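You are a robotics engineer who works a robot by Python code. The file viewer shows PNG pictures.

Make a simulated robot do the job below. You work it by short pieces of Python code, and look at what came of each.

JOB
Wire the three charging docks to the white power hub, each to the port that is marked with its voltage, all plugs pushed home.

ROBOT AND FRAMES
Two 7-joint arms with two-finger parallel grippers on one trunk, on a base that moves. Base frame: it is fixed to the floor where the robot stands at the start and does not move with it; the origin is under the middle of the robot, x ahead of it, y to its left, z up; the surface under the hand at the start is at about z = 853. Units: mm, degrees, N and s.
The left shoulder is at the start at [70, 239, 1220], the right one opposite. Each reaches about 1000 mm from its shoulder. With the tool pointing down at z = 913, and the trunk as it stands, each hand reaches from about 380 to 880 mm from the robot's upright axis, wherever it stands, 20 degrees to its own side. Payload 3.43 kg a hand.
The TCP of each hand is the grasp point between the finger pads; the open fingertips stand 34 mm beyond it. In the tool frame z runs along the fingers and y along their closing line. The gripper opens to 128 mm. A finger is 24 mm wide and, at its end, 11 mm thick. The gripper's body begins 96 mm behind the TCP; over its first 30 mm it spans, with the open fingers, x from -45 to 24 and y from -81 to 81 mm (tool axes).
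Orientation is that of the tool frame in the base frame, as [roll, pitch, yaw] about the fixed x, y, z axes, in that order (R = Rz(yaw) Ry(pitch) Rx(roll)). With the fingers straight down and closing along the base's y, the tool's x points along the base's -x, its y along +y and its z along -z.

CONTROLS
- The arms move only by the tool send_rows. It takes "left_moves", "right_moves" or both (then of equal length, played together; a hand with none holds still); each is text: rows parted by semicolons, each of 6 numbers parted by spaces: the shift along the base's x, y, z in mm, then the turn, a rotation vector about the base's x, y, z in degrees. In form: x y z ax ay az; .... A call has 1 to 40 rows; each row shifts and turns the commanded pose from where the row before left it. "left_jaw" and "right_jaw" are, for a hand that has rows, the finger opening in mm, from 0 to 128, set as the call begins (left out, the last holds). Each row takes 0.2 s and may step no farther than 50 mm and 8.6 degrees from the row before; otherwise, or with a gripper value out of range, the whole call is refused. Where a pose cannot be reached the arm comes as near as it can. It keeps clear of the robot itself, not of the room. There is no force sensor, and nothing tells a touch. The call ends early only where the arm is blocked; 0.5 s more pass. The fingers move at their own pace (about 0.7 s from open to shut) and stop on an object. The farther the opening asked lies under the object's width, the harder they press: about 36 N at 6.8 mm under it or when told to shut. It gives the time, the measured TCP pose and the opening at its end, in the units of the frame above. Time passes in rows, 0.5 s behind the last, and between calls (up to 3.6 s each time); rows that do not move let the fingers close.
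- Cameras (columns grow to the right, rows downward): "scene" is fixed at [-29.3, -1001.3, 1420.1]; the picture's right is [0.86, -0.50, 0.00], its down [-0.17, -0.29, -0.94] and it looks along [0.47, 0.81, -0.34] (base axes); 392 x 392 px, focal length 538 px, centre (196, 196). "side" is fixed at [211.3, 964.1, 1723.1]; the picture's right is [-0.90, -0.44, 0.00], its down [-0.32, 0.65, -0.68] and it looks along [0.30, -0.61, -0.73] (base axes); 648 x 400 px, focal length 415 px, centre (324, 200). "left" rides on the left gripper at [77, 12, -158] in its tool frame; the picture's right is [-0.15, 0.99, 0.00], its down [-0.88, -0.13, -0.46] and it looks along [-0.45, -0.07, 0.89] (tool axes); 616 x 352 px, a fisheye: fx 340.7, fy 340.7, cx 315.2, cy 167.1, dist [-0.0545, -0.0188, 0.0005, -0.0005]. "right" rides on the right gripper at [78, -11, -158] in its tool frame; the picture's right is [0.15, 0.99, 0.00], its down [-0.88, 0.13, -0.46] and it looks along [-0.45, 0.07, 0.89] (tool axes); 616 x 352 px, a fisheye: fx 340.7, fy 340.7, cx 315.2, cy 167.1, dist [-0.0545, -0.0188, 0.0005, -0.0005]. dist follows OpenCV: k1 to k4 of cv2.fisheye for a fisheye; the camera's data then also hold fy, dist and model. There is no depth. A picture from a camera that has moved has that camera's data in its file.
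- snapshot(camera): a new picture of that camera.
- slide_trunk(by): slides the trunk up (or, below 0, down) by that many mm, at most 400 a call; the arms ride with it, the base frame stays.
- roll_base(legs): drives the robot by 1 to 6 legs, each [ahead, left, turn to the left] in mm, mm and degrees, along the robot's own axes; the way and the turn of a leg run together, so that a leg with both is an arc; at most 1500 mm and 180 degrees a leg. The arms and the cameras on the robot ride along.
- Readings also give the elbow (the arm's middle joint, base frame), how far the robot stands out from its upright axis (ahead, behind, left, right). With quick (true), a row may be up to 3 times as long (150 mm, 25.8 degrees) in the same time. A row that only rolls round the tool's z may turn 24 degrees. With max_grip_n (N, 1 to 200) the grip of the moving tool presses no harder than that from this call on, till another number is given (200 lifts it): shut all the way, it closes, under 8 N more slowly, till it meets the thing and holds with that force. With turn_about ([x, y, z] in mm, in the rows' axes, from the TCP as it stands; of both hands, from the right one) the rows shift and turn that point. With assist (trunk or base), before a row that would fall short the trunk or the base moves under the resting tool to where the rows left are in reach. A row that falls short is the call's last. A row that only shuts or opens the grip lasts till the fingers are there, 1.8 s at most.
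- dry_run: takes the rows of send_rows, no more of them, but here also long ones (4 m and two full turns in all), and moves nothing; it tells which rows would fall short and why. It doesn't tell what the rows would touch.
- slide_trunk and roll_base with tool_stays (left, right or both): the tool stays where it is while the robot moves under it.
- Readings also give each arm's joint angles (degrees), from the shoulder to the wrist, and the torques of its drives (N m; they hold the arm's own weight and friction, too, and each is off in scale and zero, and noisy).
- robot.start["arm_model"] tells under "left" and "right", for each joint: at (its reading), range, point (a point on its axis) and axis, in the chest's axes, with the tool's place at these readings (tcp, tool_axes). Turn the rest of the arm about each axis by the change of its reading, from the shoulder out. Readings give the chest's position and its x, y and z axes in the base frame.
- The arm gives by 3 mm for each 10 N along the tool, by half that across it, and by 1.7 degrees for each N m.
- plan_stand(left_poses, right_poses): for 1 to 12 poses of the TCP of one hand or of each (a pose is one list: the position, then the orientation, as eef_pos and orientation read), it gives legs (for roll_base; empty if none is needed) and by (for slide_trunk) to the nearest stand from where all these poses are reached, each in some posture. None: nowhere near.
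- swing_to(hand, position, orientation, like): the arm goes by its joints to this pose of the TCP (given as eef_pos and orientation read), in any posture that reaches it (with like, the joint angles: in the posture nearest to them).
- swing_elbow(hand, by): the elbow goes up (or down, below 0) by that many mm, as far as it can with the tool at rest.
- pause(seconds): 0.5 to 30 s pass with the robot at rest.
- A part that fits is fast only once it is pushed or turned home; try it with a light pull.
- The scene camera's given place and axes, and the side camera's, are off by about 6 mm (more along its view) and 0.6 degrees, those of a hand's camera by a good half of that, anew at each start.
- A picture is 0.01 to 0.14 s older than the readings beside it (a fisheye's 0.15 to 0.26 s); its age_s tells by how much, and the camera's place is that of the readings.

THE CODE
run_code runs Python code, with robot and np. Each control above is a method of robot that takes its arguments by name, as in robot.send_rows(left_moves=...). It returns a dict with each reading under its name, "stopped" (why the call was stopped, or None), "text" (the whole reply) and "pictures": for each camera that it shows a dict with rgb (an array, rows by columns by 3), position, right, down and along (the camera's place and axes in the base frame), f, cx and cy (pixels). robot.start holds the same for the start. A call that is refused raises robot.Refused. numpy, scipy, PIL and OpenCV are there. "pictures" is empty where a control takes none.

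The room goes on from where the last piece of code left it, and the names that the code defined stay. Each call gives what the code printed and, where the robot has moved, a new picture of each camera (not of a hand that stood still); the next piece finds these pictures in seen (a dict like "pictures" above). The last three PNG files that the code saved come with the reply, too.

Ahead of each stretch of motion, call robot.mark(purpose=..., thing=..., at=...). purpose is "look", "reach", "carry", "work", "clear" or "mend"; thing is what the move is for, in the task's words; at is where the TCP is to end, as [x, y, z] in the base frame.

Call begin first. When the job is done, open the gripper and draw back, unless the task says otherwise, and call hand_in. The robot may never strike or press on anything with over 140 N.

Request:
begin()

```text
The code runs in /workdir/runs/start0.
time_s: 0.0
left_eef_pos: [410.1, 323.9, 1198.6]
left_orientation: [-180.0, 0.0, -179.9]
left_finger_gap: 127.8
left_joint angles: [-13.0, 131.1, 30.2, 127.1, 129.3, -75.6, 47.9]
left_joint torques: [11.83, 12.4, 7.34, -4.73, 0.02, 0.1, -0.06]
left_elbow: [165.9, 551.9, 1497.9]
right_eef_pos: [601.2, -13.1, 1218.9]
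right_orientation: [179.9, -0.1, 179.9]
right_finger_gap: 127.8
right_joint angles: [106.9, 14.0, -78.2, 82.9, -75.2, 107.2, -107.0]
right_joint torques: [26.42, 1.83, 8.17, -2.46, -0.13, -0.57, -0.19]
right_elbow: [475.1, -312.1, 1350.1]
trunk travel left (down, up): [-700.0, 240.0]
robot x, y, heading: [-0.8, 0.5, 0.0]
stands out: [651.0, 299.0, 640.0, 386.0]
chest position: [4.0, 0.8, 1220.0]
chest axes: [[1.0, 0.0, -0.0036], [0.0, 1.0, -0.0012], [0.0036, 0.0012, 1.0]]
at 0 s; pictures: scene, right, left, side
```

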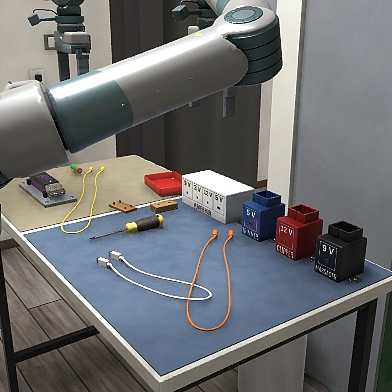

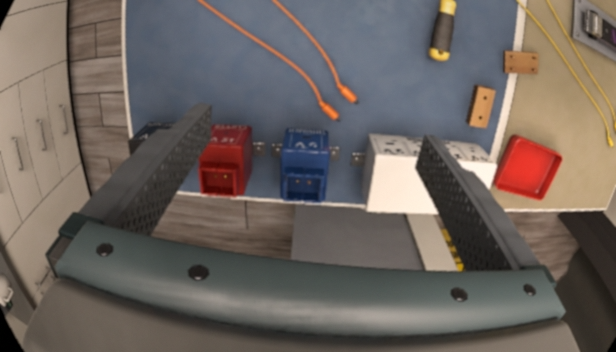

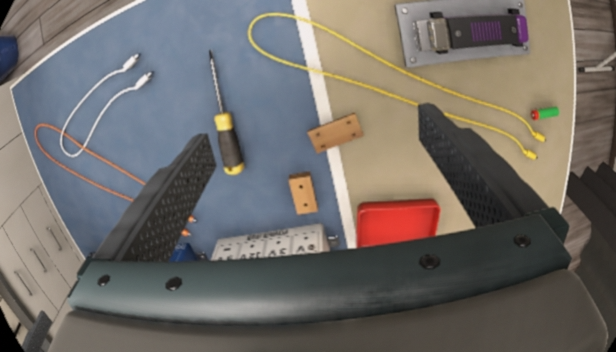

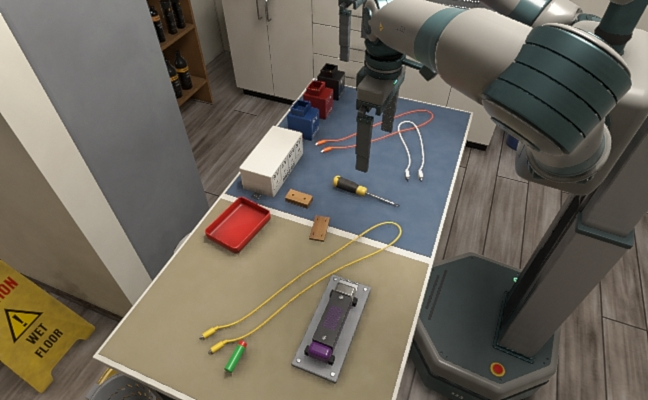

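```python
from PIL import Image
import cv2, json
print(robot.start.keys())
P=robot.start['pictures']
for k,v in P.items():
    print(k,{a:(b if a!='rgb' else b.shape) for a,b in v.items()})
def crop(img,box,s,name):
    im=Image.fromarray(img).crop(box); im=im.resize((im.width*s,im.height*s),Image.BICUBIC); im.save(name)
crop(P['scene']['rgb'],(170,160,392,300),6,'a.png')
crop(P['right']['rgb'],(120,60,520,230),4,'b.png')
crop(P['side']['rgb'],(220,50,480,250),5,'c.png')
print(robot.start['arm_model'])
```

```text
dict_keys(['stopped', 'text', 'time_s', 'left_eef_pos', 'left_orientation', 'left_finger_gap', 'left_joint angles', 'left_joint torques', 'left_elbow', 'right_eef_pos', 'right_orientation', 'right_finger_gap', 'right_joint angles', 'right_joint torques', 'right_elbow', 'trunk travel left (down, up)', 'robot x, y, heading', 'stands out', 'chest position', 'chest axes', 'pictures', 'arm_model'])
scene {'position': array([  -29.3, -1001.3,  1420.1]), 'right': array([ 0.8632, -0.5048,  0.    ]), 'down': array([-0.1722, -0.2945, -0.94  ]), 'along': array([ 0.4745,  0.8114, -0.3412]), 'f': 538.5, 'cx': 196.0, 'cy': 196.0, 'age_s': 0.028, 'rgb': (392, 392, 3)}
right {'position': array([ 526.6,  -25.6, 1376.8]), 'right': array([-1.460e-01,  9.893e-01,  4.000e-04]), 'down': array([0.8803, 0.1297, 0.4562]), 'along': array([ 0.4513,  0.0669, -0.8898]), 'f': 340.7, 'cx': 315.2, 'cy': 167.1, 'fy': 340.7, 'dist': array([-0.0545, -0.0188,  0.0005, -0.0005]), 'model': 'fisheye', 'age_s': 0.169, 'rgb': (352, 616, 3)}
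left {'position': array([ 332.5,  335.9, 1358.2]), 'right': array([ 1.461e-01,  9.893e-01, -6.000e-04]), 'down': array([ 0.8797, -0.1296,  0.4575]), 'along': array([ 0.4524, -0.0673, -0.8892]), 'f': 340.7, 'cx': 315.2, 'cy': 167.1, 'fy': 340.7, 'dist': array([-0.0545, -0.0188,  0.0005, -0.0005]), 'model': 'fisheye', 'age_s': 0.185, 'rgb': (352, 616, 3)}
side {'position': array([ 211.3,  964.1, 1723.1]), 'right': array([-0.8961, -0.4439,  0.    ]), 'down': array([-0.3237,  0.6536, -0.6841]), 'along': array([ 0.3037, -0.613 , -0.7294]), 'f': 415.1, 'cx': 324.0, 'cy': 200.0, 'age_s': 0.04, 'rgb': (400, 648, 3)}
{'left': {'at': [-13.01, 131.09, 30.15, 127.05, 129.31, -75.6, 47.88], 'range': [[-66.0, 170.0], [-23.0, 147.0], [-147.0, 147.0], [2.0, 144.0], [-164.0, 164.0], [-115.0, 115.0], [-172.0, 172.0]], 'point': [[65.6, 161.8, 0.8], [65.6, 237.9, 0.9], [84.3, 334.7, 83.4], [158.3, 549.7, 281.6], [250.5, 485.5, 275.4], [399.8, 321.4, 219.3], [400.2, 321.5, 164.3]], 'axis': [[0.0, -1.0, -0.0012], [0.9751, 0.0003, -0.2216], [-0.1456, -0.7529, -0.6418], [0.3454, 0.5692, -0.7461], [-0.6522, 0.7173, 0.2453], [-0.7409, -0.6715, -0.0063], [-0.0069, -0.0017, 1.0]], 'slides': [False, False, False, False, False, False, False], 'tcp': [401.4, 321.8, -16.7], 'tool_axes': [[-1.0, -0.0012, -0.0069], [-0.0012, 1.0, 0.0017], [0.0069, 0.0017, -1.0]]}, 'right': {'at': [106.86, 13.99, -78.21, 82.93, -75.17, 107.2, -107.04], 'range': [[-66.0, 170.0], [-23.0, 147.0], [-147.0, 147.0], [2.0, 144.0], [-164.0, 164.0], [-115.0, 115.0], [-172.0, 172.0]], 'point': [[65.6, -164.8, 0.4], [65.6, -240.9, 0.3], [184.8, -272.1, 36.9], [468.4, -313.7, 130.8], [527.9, -227.0, 171.2], [591.8, -18.2, 239.6], [592.1, -18.1, 184.6]], 'axis': [[0.0, -1.0, -0.0012], [0.2935, 0.0012, -0.956], [0.9276, -0.2421, 0.2845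], [-0.3345, -0.1993, 0.9211], [0.2792, 0.9125, 0.2989], [-0.9557, 0.2942, -0.0054], [0.0062, 0.0016, -1.0]], 'slides': [False, False, False, False, False, False, False], 'tcp': [593.3, -17.8, 3.6], 'tool_axes': [[-1.0, 0.0012, -0.0062], [0.0012, 1.0, 0.0016], [0.0062, 0.0016, -1.0]]}}
at 0 s; pictures: a.png, b.png, c.png
```

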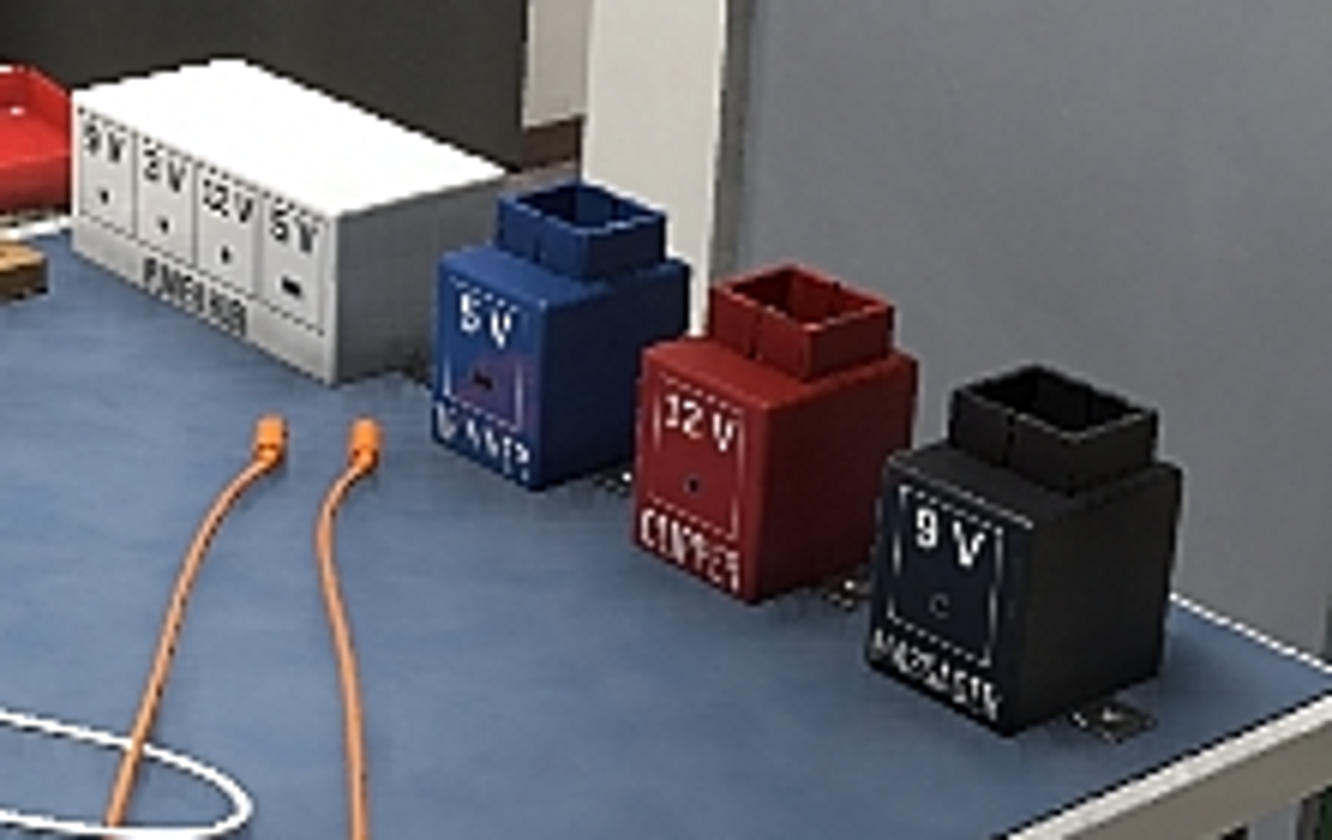

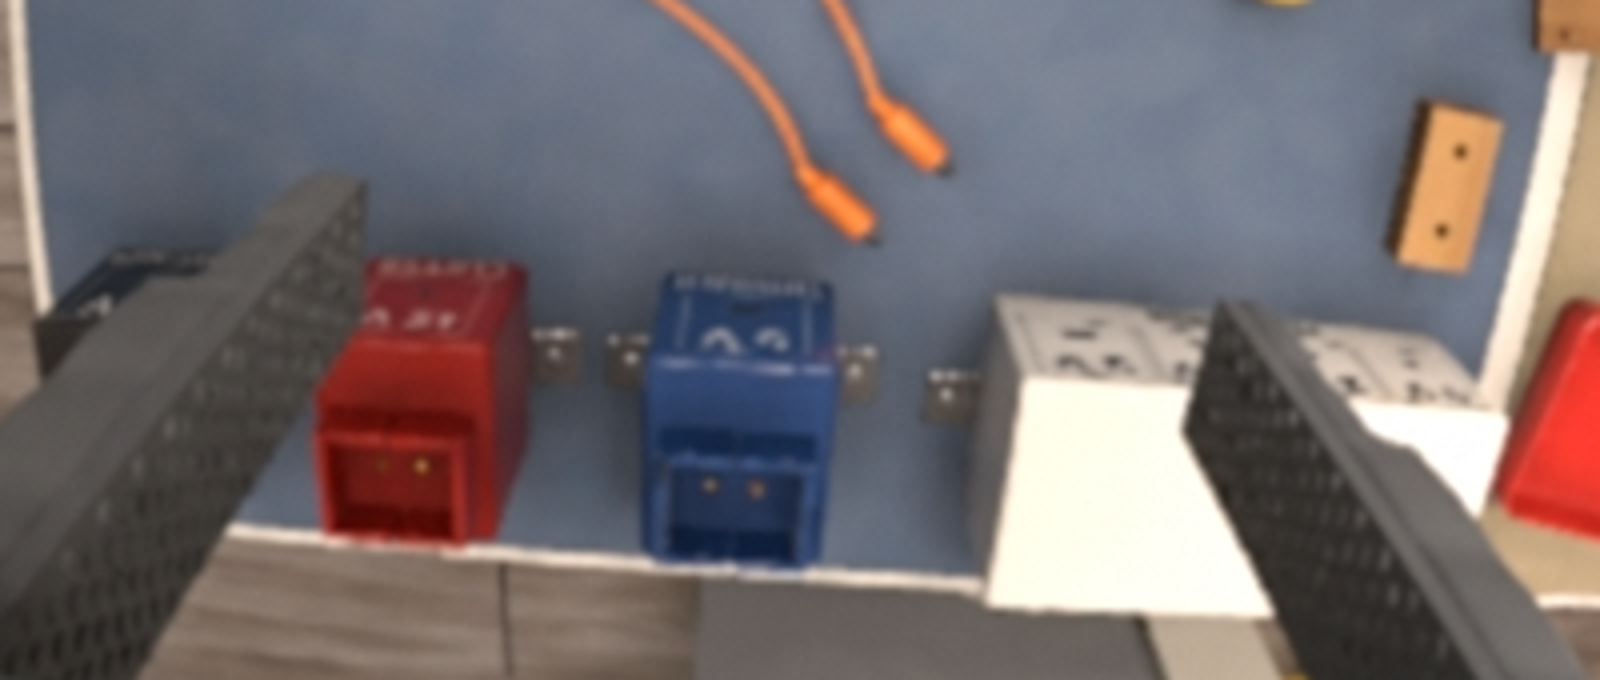

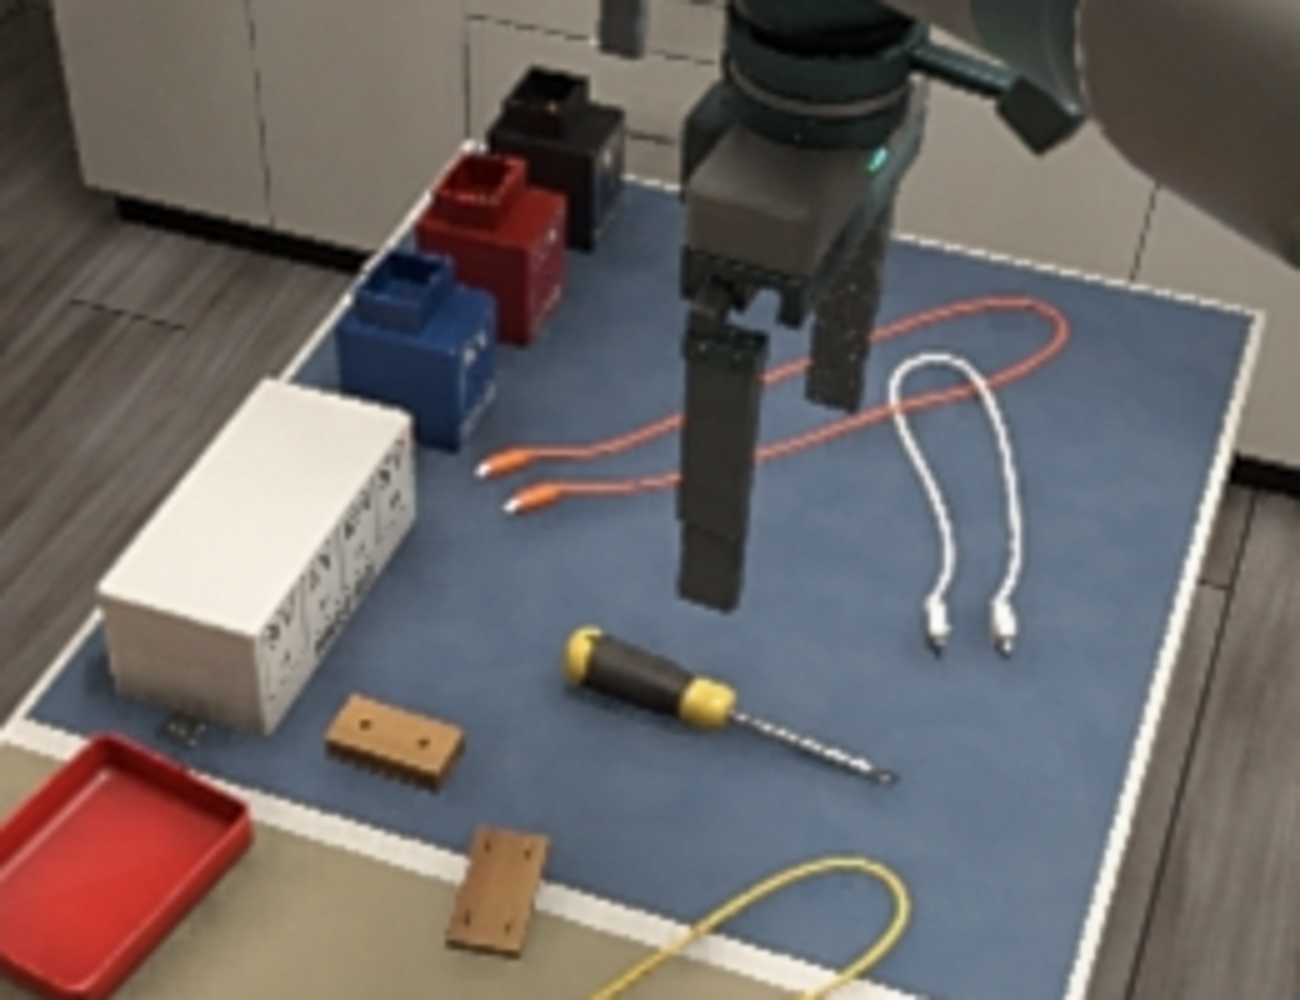

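```python
from scipy.spatial.transform import Rotation as Rot
from scipy.optimize import least_squares
np.set_printoptions(precision=1,suppress=True,linewidth=150)
def camR(c): return np.array([c['right'],c['down'],c['along']],float)
def ray(c,u,v):
    x=(u-c['cx'])/c['f']; y=(v-c['cy'])/c.get('fy',c['f'])
    if c.get('model')=='fisheye':
        td=np.hypot(x,y); k=c['dist']; t=td
        for _ in range(20):
            f=t*(1+k[0]*t**2+k[1]*t**4+k[2]*t**6+k[3]*t**8)-td
            df=1+3*k[0]*t**2+5*k[1]*t**4+7*k[2]*t**6+9*k[3]*t**8
            t-=f/df
        s=np.sin(t)/max(td,1e-12); d=np.array([x*s,y*s,np.cos(t)])
    else: d=np.array([x,y,1.]); d/=np.linalg.norm(d)
    d=camR(c).T@d
    return d/np.linalg.norm(d)
def proj(c,p):
    p=np.asarray(p,float); q=(p-c['position'])@camR(c).T
    if c.get('model')=='fisheye':
        r=np.hypot(q[...,0],q[...,1]); t=np.arctan2(r,q[...,2]); k=c['dist']
        td=t*(1+k[0]*t**2+k[1]*t**4+k[2]*t**6+k[3]*t**8); s=td/np.maximum(r,1e-9)
        return np.stack([c['cx']+c['f']*q[...,0]*s,c['cy']+c.get('fy',c['f'])*q[...,1]*s],-1)
    return np.stack([c['cx']+c['f']*q[...,0]/q[...,2],c['cy']+c['f']*q[...,1]/q[...,2]],-1)
def onz(c,u,v,z=853):
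    d=ray(c,u,v); return c['position']+d*(z-c['position'][2])/d[2]
def onplane(c,u,v,p0,n):
    d=ray(c,u,v); n=np.asarray(n,float); return c['position']+d*((np.asarray(p0)-c['position'])@n)/(d@n)
def tri(obs):
    A=np.zeros((3,3));b=np.zeros(3)
    for c,u,v in obs:
        d=ray(c,u,v); M=np.eye(3)-np.outer(d,d); A+=M; b+=M@c['position']
    p=np.linalg.solve(A,b)
    return p,[np.round(proj(c,p)-[u,v],1) for c,u,v in obs]
def ortho(c,x0,x1,y0,y1,z=855,s=2):
    # image: up = +x, left = +y
    xs=np.arange(x1,x0,-1/s); ys=np.arange(y1,y0,-1/s)
    X,Y=np.meshgrid(xs,ys,indexing='ij'); uv=proj(c,np.stack([X,Y,np.full_like(X,z)],-1)).astype(np.float32)
    im=cv2.remap(c['rgb'],uv[...,0],uv[...,1],cv2.INTER_CUBIC)
    im=np.ascontiguousarray(im)
    for x in range(int(np.ceil(x0/50))*50,int(x1),50):
        r=int((x1-x)*s); cv2.line(im,(0,r),(12,r),(255,255,0),1); cv2.putText(im,str(x),(14,r+4),0,0.4,(255,255,0),1)
        for y in range(int(np.ceil(y0/50))*50,int(y1),50):
            cv2.circle(im,(int((y1-y)*s),r),1,(0,255,255),-1)
    for y in range(int(np.ceil(y0/50))*50,int(y1),50):
        cc=int((y1-y)*s); cv2.line(im,(cc,0),(cc,12),(255,255,0),1); cv2.putText(im,str(y),(cc-12,24),0,0.4,(255,255,0),1)
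    return im
Image.fromarray(ortho(P['side'],200,900,-450,750,s=1.3)).save('a.png')
Image.fromarray(ortho(P['left'],200,900,-450,750,s=1.3)).save('b.png')
Image.fromarray(ortho(P['right'],200,900,-450,750,s=1.3)).save('c.png')
```

```text
at 0 s; pictures: a.png, b.png, c.png
```

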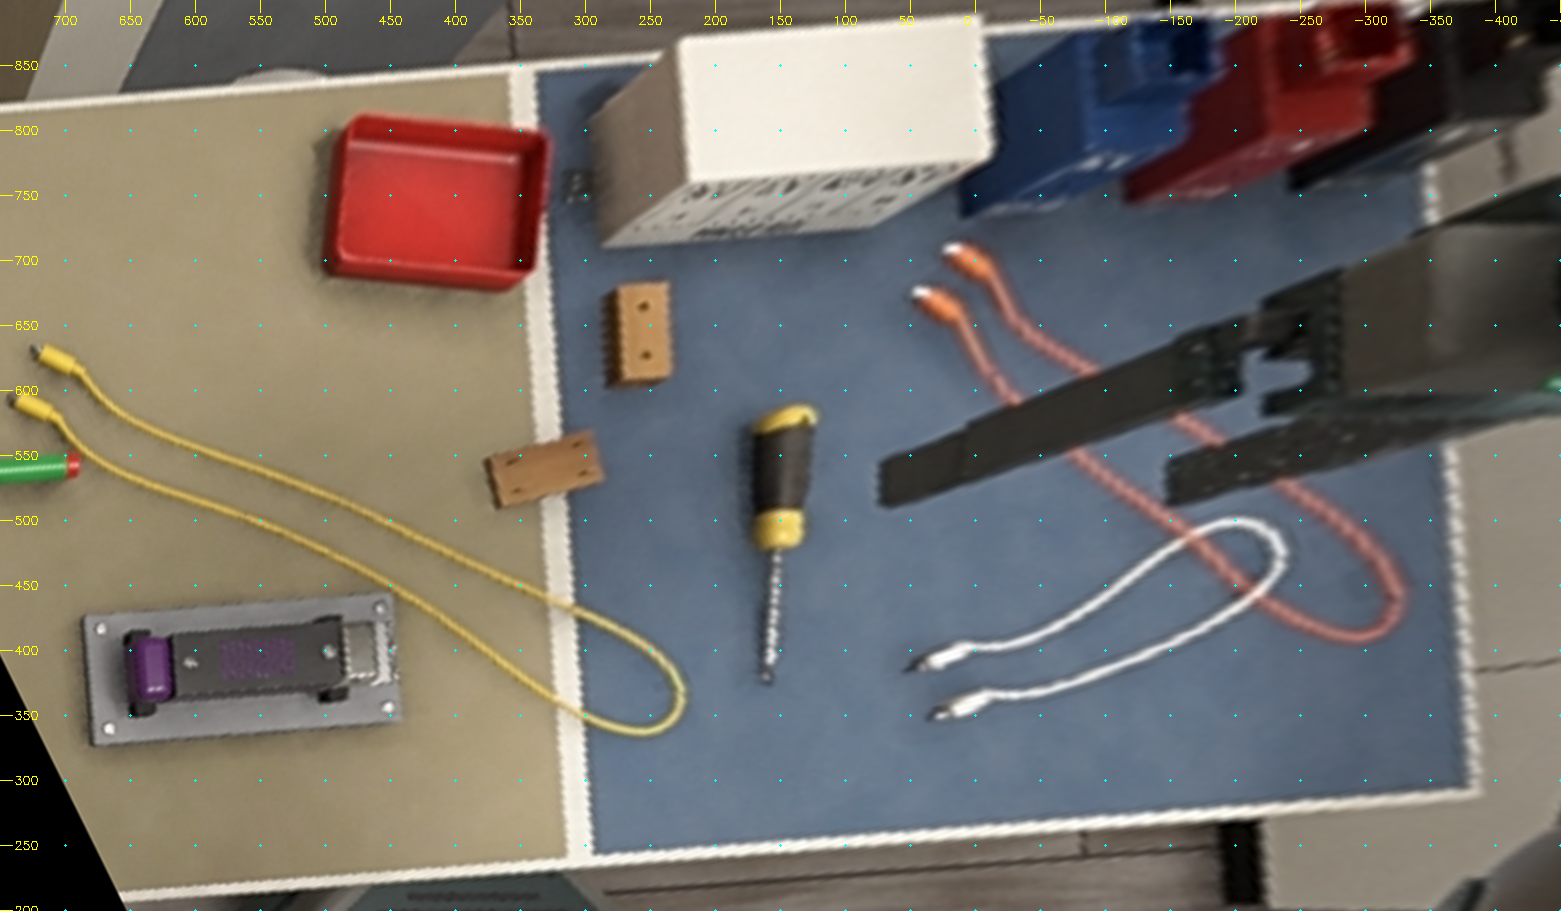

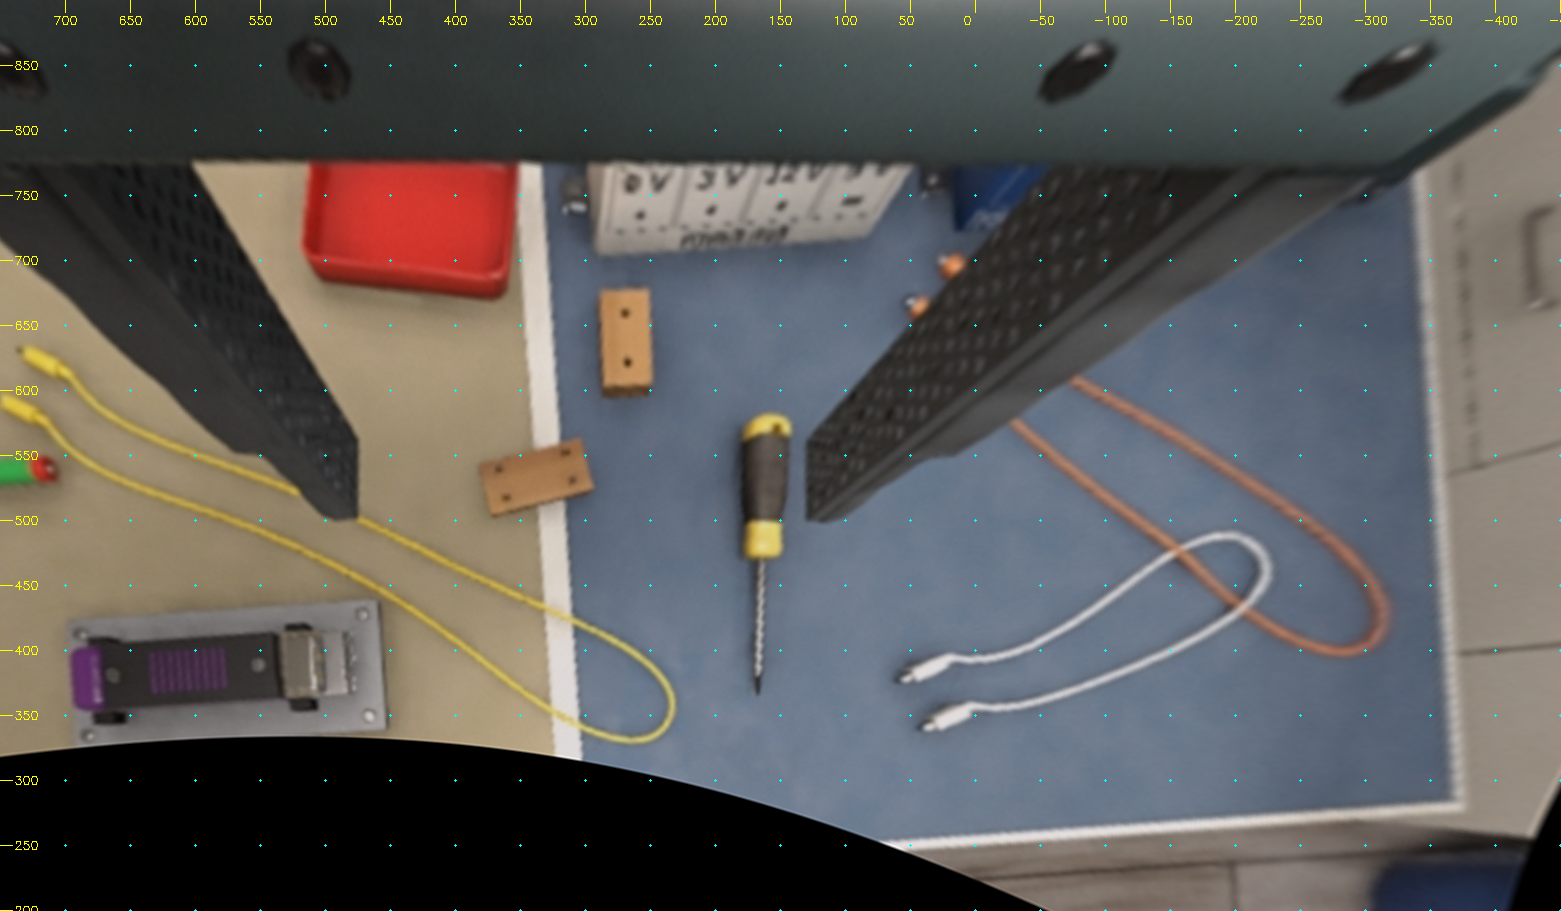

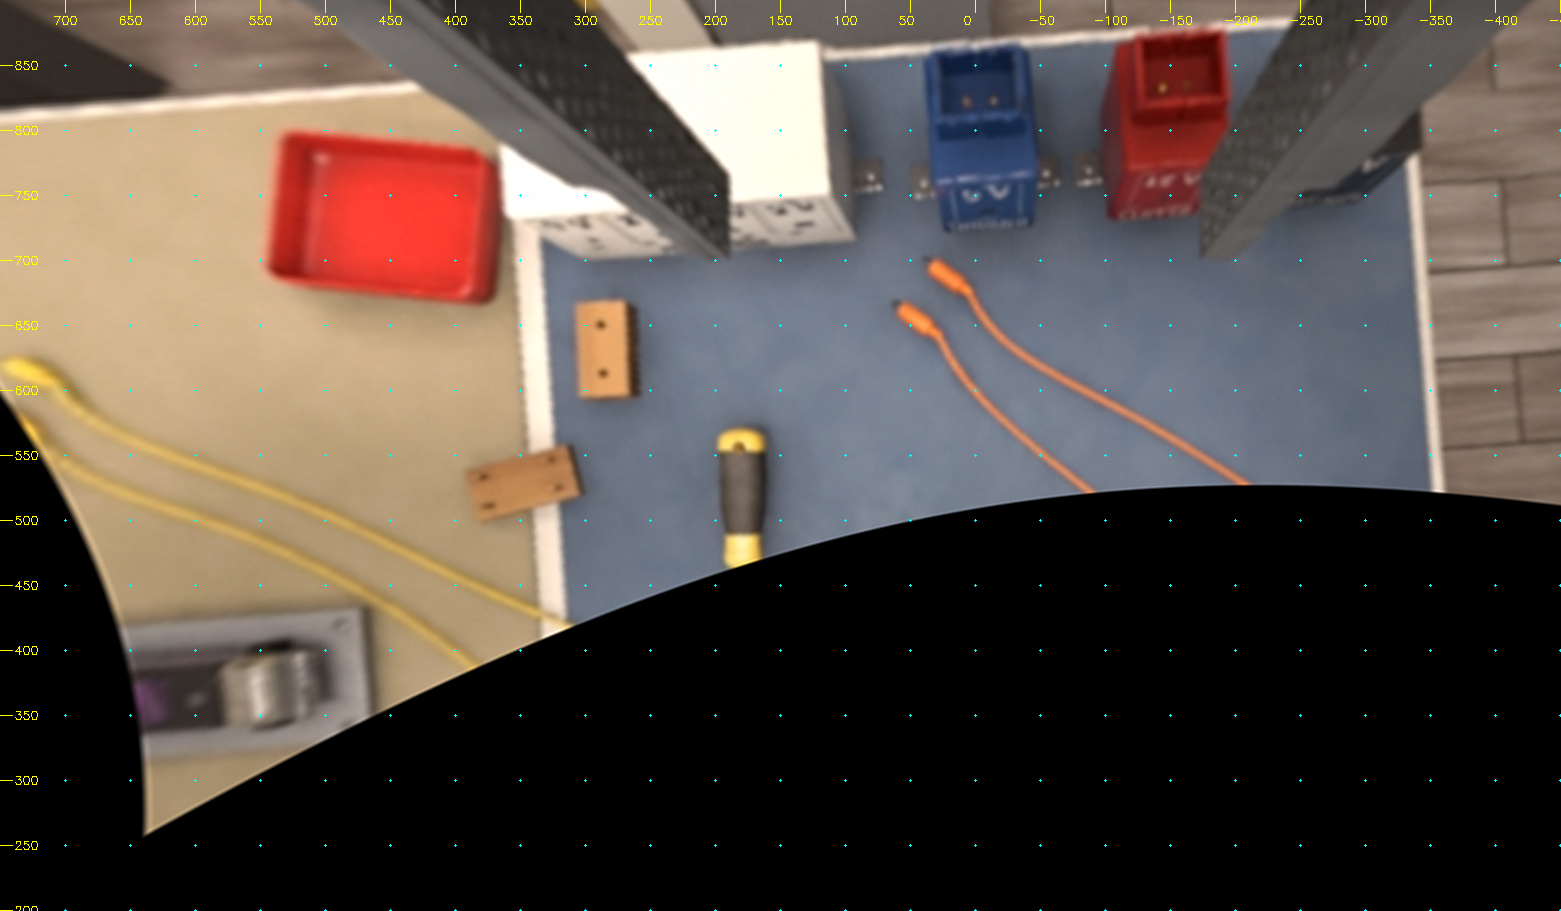

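```python
def zoom(c,box,s,grid=None):
    img=c['rgb'] if isinstance(c,dict) else c
    x0,y0,x1,y1=box
    im=Image.fromarray(img).crop(box); im=im.resize((im.width*s,im.height*s),Image.BICUBIC)
    a=np.array(im)
    if grid:
        for x in range(int(np.ceil(x0/grid))*grid,x1,grid):
            cc=int((x-x0+0.5)*s); cv2.line(a,(cc,0),(cc,8),(255,255,0),1); cv2.putText(a,str(x),(cc-10,20),0,0.4,(255,255,0),1)
            for y in range(int(np.ceil(y0/grid))*grid,y1,grid):
                cv2.circle(a,(cc,int((y-y0+0.5)*s)),1,(0,255,255),-1)
        for y in range(int(np.ceil(y0/grid))*grid,y1,grid):
            r=int((y-y0+0.5)*s); cv2.line(a,(0,r),(8,r),(255,255,0),1); cv2.putText(a,str(y),(10,r+4),0,0.4,(255,255,0),1)
    return a
def tile(ims,name,cols=2):
    h=max(i.shape[0] for i in ims); w=max(i.shape[1] for i in ims); rows=-(-len(ims)//cols)
    o=np.zeros((rows*(h+4),cols*(w+4),3),np.uint8)
    for k,i in enumerate(ims): r,c=divmod(k,cols); o[r*(h+4):r*(h+4)+i.shape[0],c*(w+4):c*(w+4)+i.shape[1]]=i
    Image.fromarray(o).save(name)
tile([zoom(P['scene'],(90,240,140,280),10),zoom(P['scene'],(170,270,220,310),10),zoom(P['side'],(385,110,435,150),10),
      zoom(P['side'],(390,155,440,195),10),zoom(P['left'],(112,50,162,90),10),zoom(P['side'],(192,320,242,360),10)],'a.png',3)
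Image.fromarray(zoom(P['scene'],(0,100,392,392),4)).save('b.png')
Image.fromarray(zoom(P['side'],(300,150,648,400),4)).save('c.png')
```

```text
at 0 s; pictures: a.png, b.png, c.png
```

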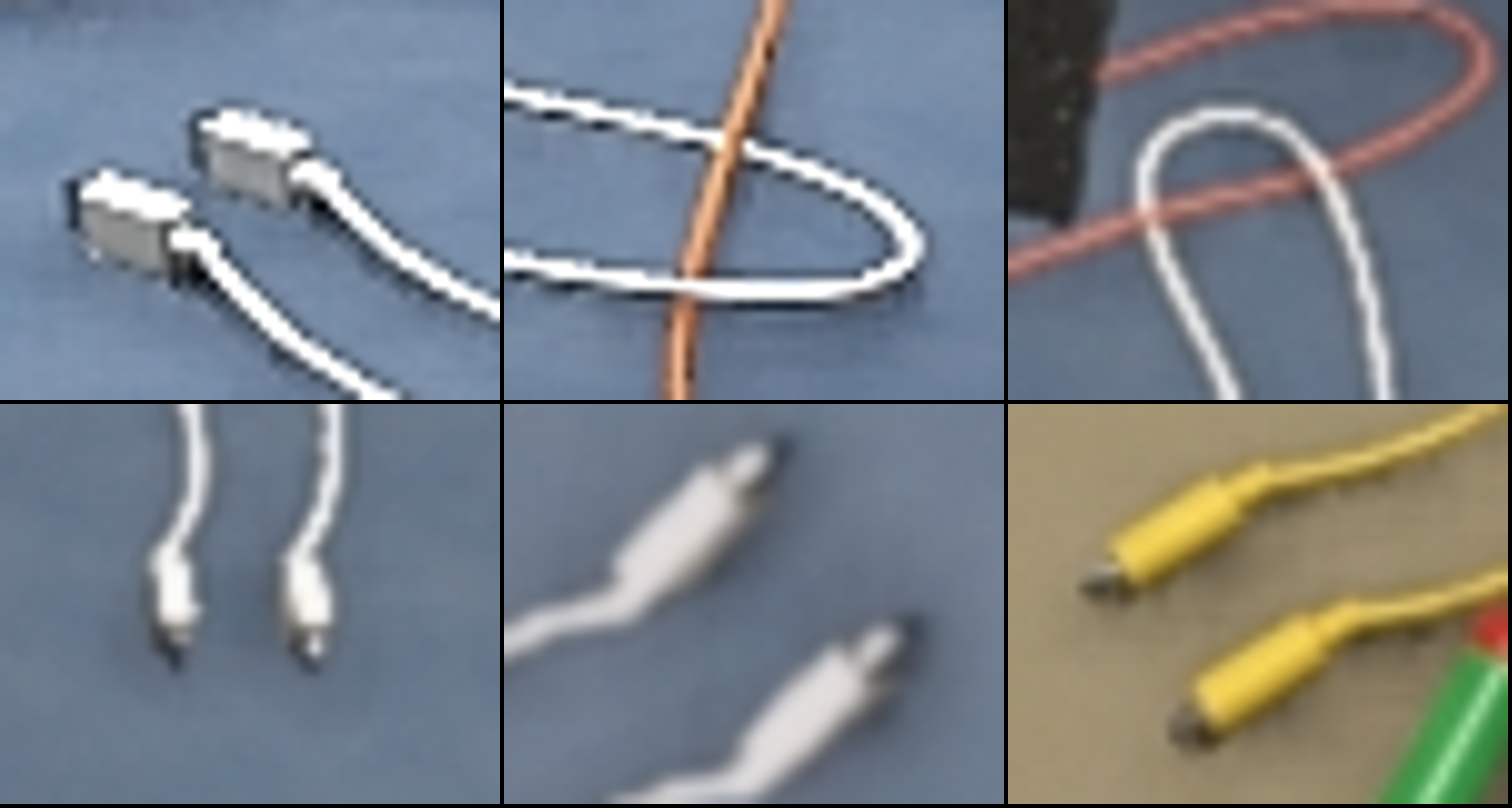

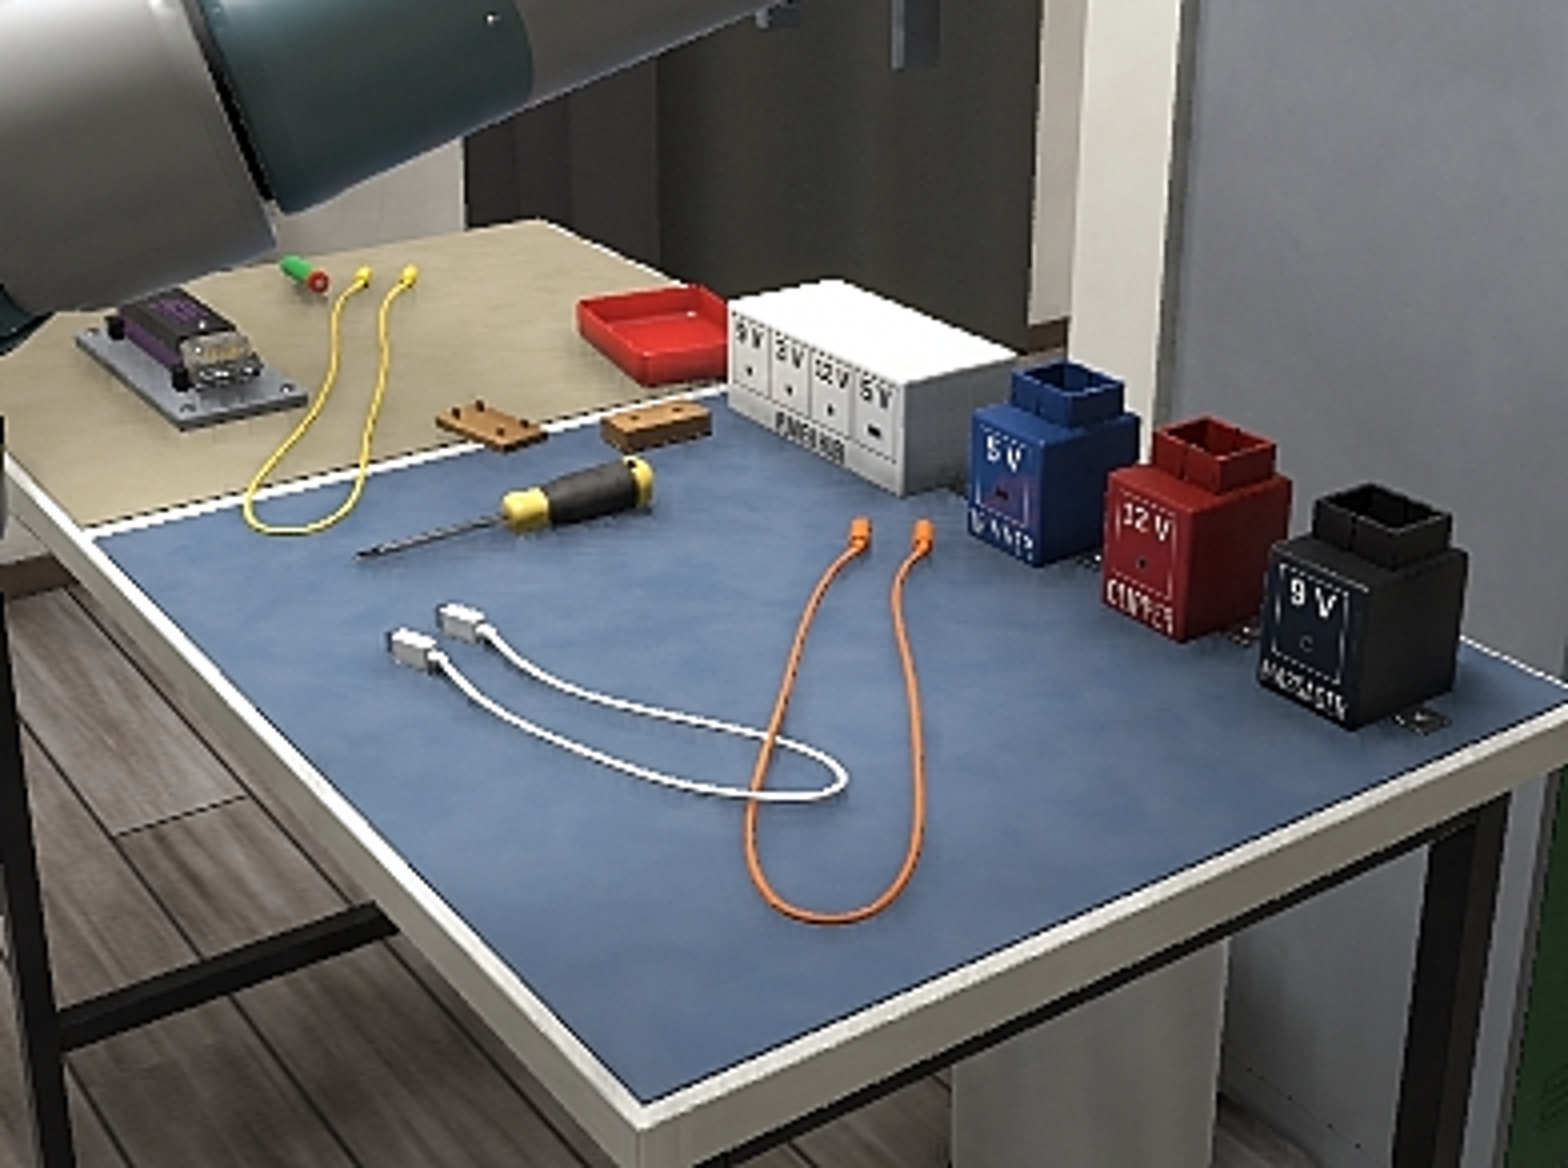

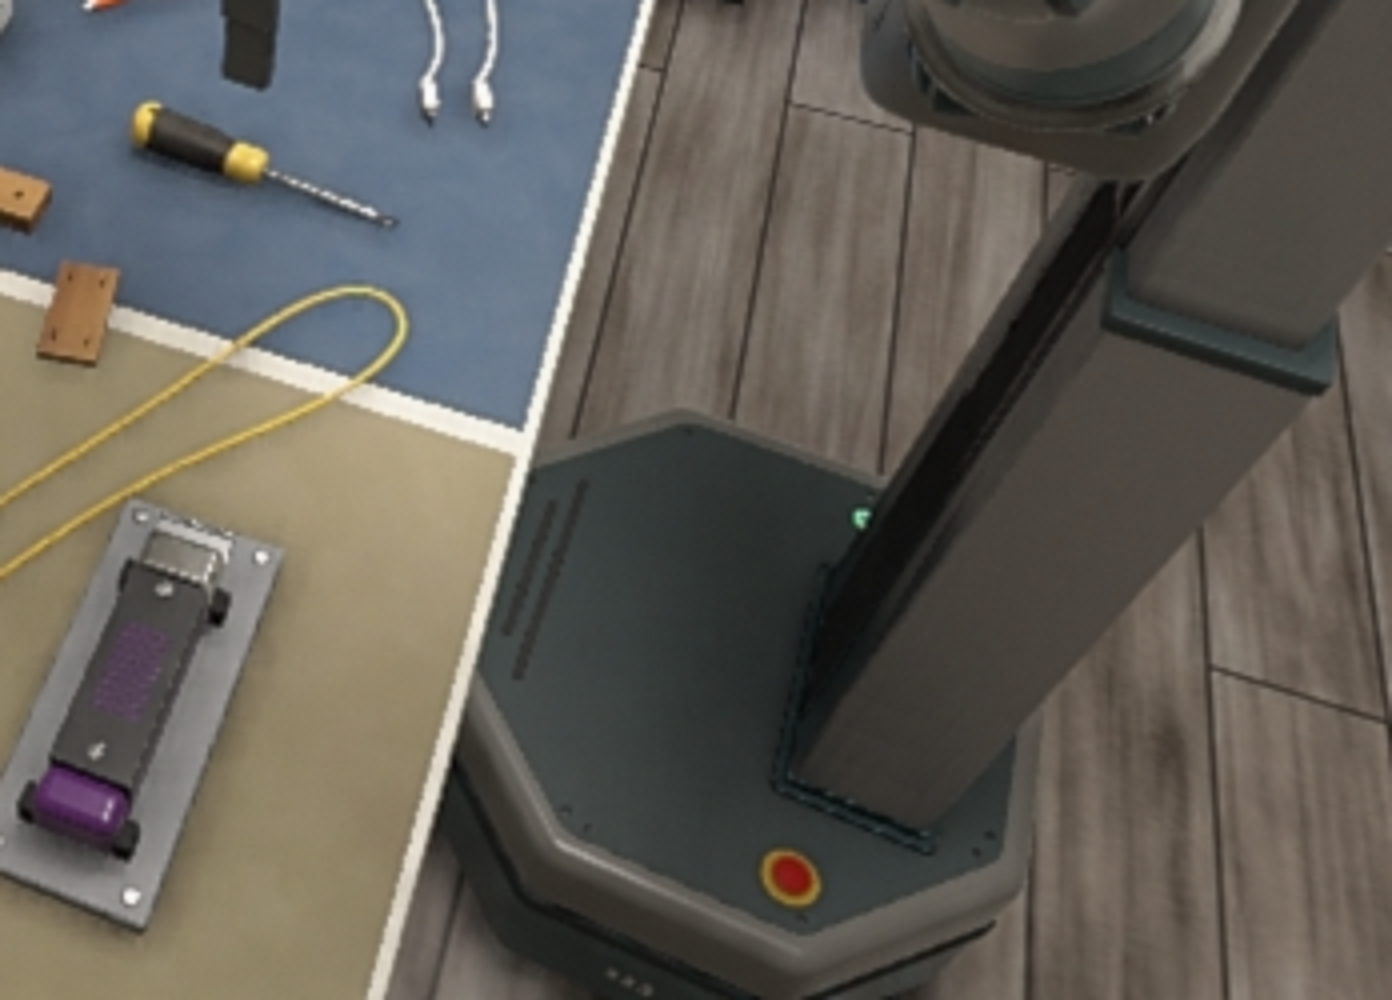

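```python
Image.fromarray(zoom(P['scene'],(175,160,375,295),8,10)).save('a.png')
Image.fromarray(zoom(P['right'],(190,80,510,220),5,10)).save('b.png')
Image.fromarray(zoom(P['side'],(225,55,365,245),6,10)).save('c.png')
```

```text
at 0 s; pictures: a.png, b.png, c.png
```

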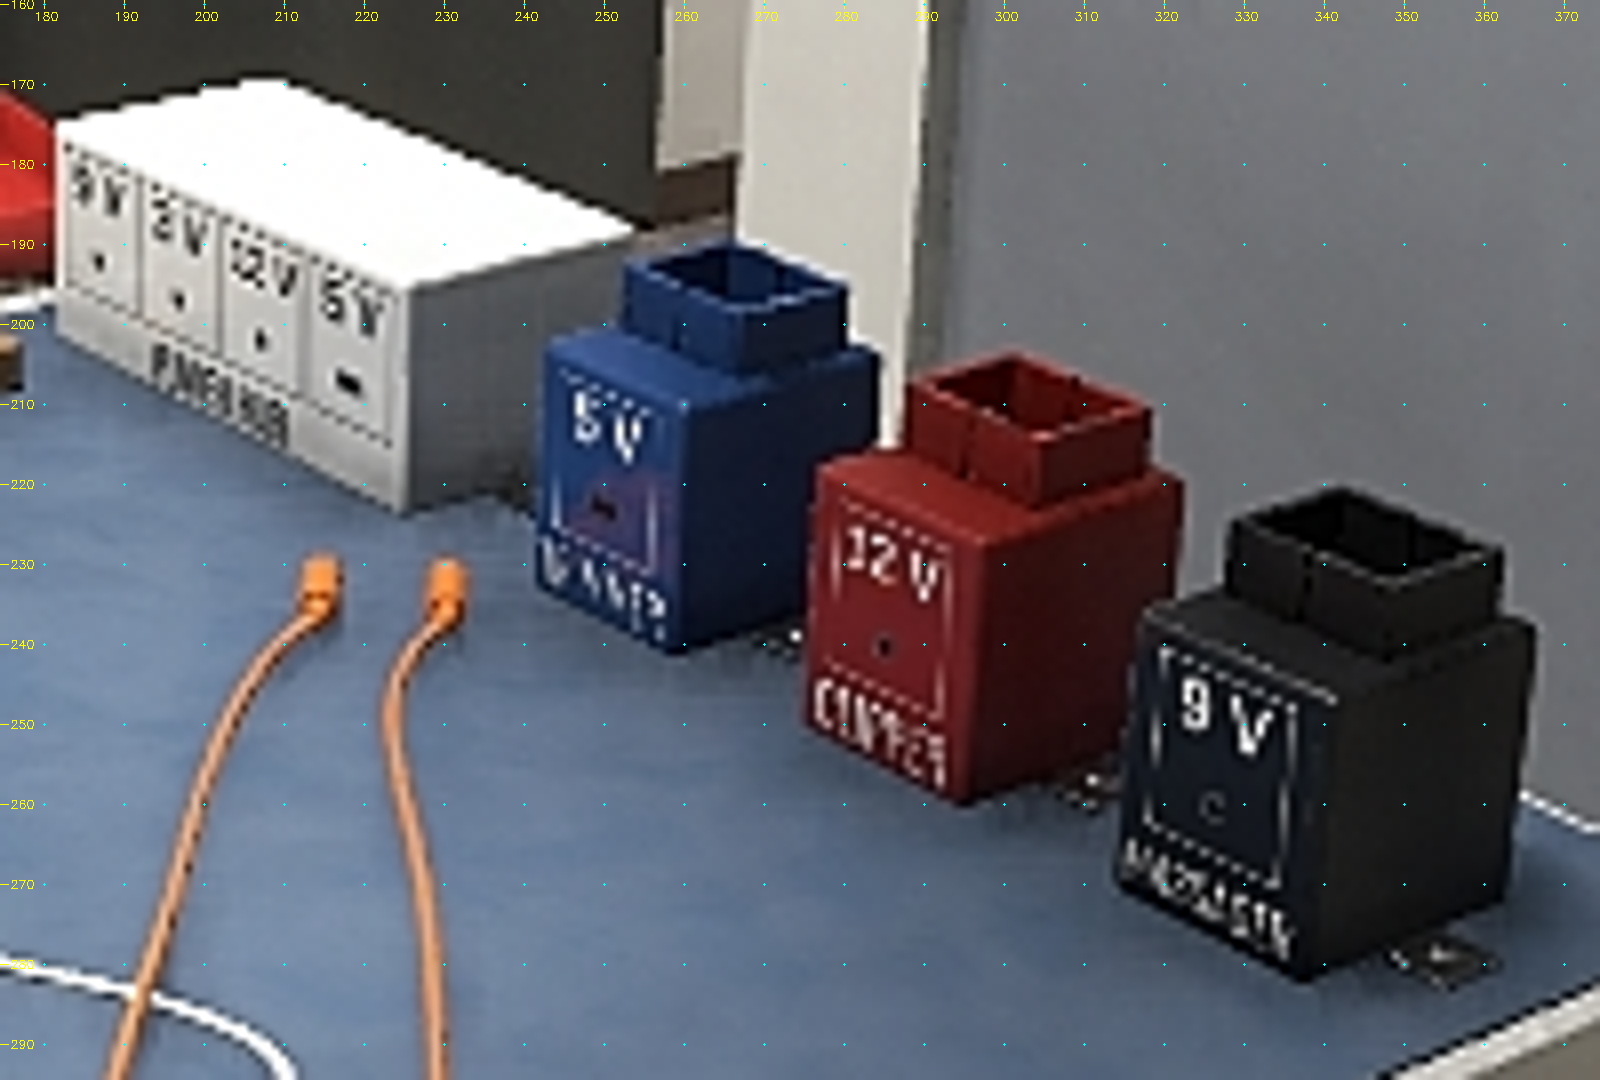

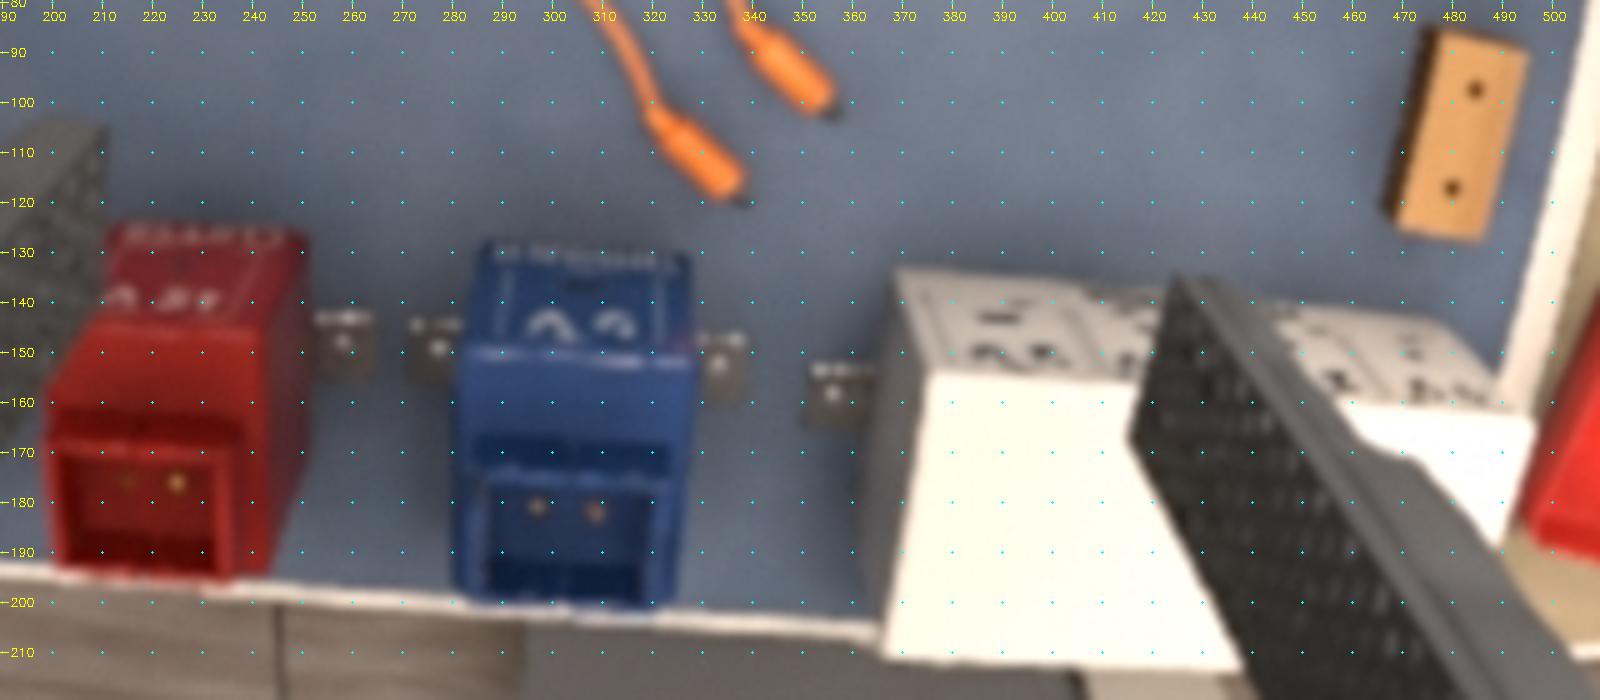

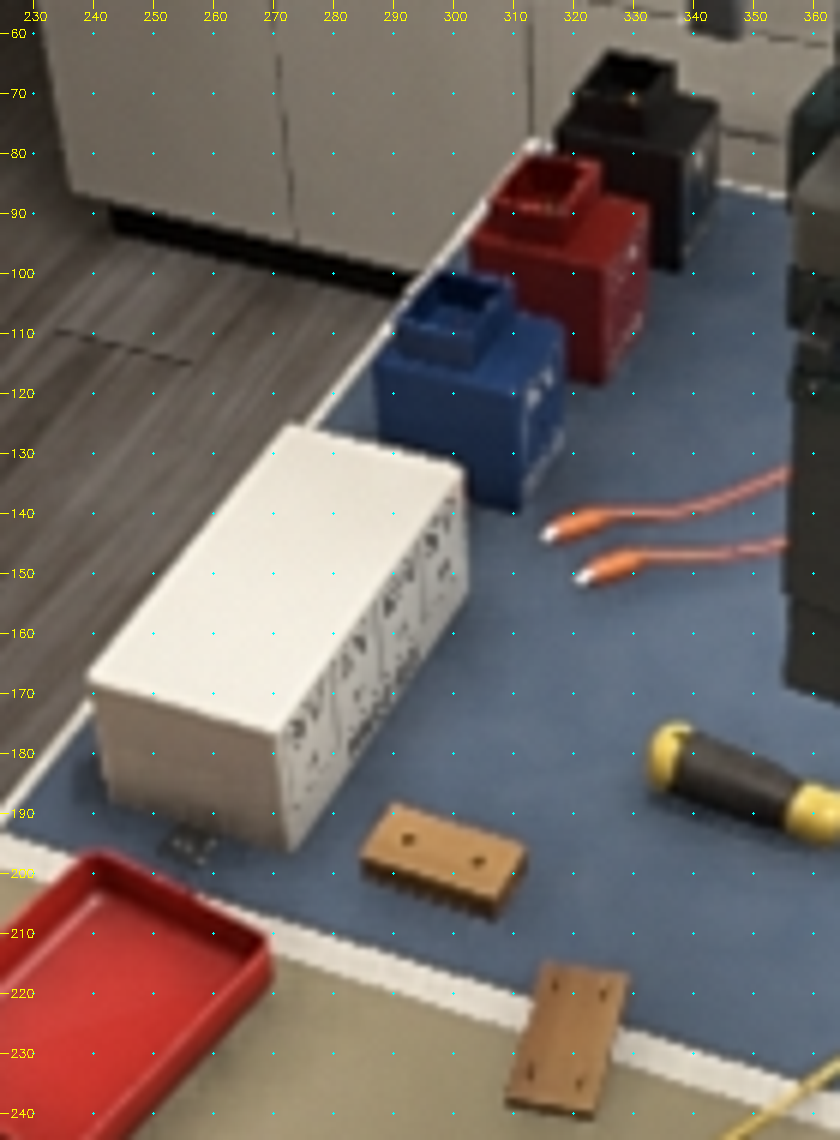

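```python
def Rof(o): return Rot.from_euler('xyz',o,degrees=True).as_matrix()
def toolcam(c,r,h):
    R=Rof(r[h+'_orientation']); p=np.array(r[h+'_eef_pos'])
    d=dict(c); d['position']=R.T@(c['position']-p)
    for k in('right','down','along'): d[k]=R.T@c[k]
    return d
def planeview(c,o,ex,ey,xr,yr,s,grid=10):
    xs=np.arange(xr[0],xr[1],1/s); ys=np.arange(yr[0],yr[1],1/s)
    X,Y=np.meshgrid(xs,ys); pts=np.asarray(o,float)+X[...,None]*np.asarray(ex,float)+Y[...,None]*np.asarray(ey,float)
    uv=proj(c,pts).astype(np.float32)
    im=np.ascontiguousarray(cv2.remap(c['rgb'],uv[...,0],uv[...,1],cv2.INTER_CUBIC))
    if grid:
        for x in range(int(np.ceil(xr[0]/grid))*grid,int(xr[1])+1,grid):
            cc=int(round((x-xr[0])*s)); cv2.line(im,(cc,0),(cc,8),(255,255,0),1); cv2.putText(im,str(x),(cc-10,20),0,0.4,(255,255,0),1)
            for y in range(int(np.ceil(yr[0]/grid))*grid,int(yr[1])+1,grid):
                cv2.circle(im,(cc,int(round((y-yr[0])*s))),1,(0,255,255),-1)
        for y in range(int(np.ceil(yr[0]/grid))*grid,int(yr[1])+1,grid):
            r=int(round((y-yr[0])*s)); cv2.line(im,(0,r),(8,r),(255,255,0),1); cv2.putText(im,str(y),(10,r+4),0,0.4,(255,255,0),1)
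    return im
ims=[]
for h in('left','right'):
    tc=toolcam(P[h],robot.start,h); print(h,tc['position'],np.round(camR(tc),4).tolist())
    ims.append(planeview(tc,[12,0,0],[0,1,0],[0,0,-1],(-110,110),(-50,100),4))
tile(ims,'a.png',1)
tile([zoom(P['left'],(130,90,500,270),4,10),zoom(P['right'],(130,90,500,270),4,10)],'b.png',1)
```

```text
left [  77.6   12.1 -159.6] [[-0.1478, 0.989, 0.0006], [-0.8795, -0.1311, -0.4575], [-0.4523, -0.0681, 0.8892]]
right [  74.9  -12.4 -157.8] [[0.1477, 0.989, 0.0016], [-0.8793, 0.132, -0.4575], [-0.4527, 0.0661, 0.8891]]
at 0 s; pictures: a.png, b.png
```

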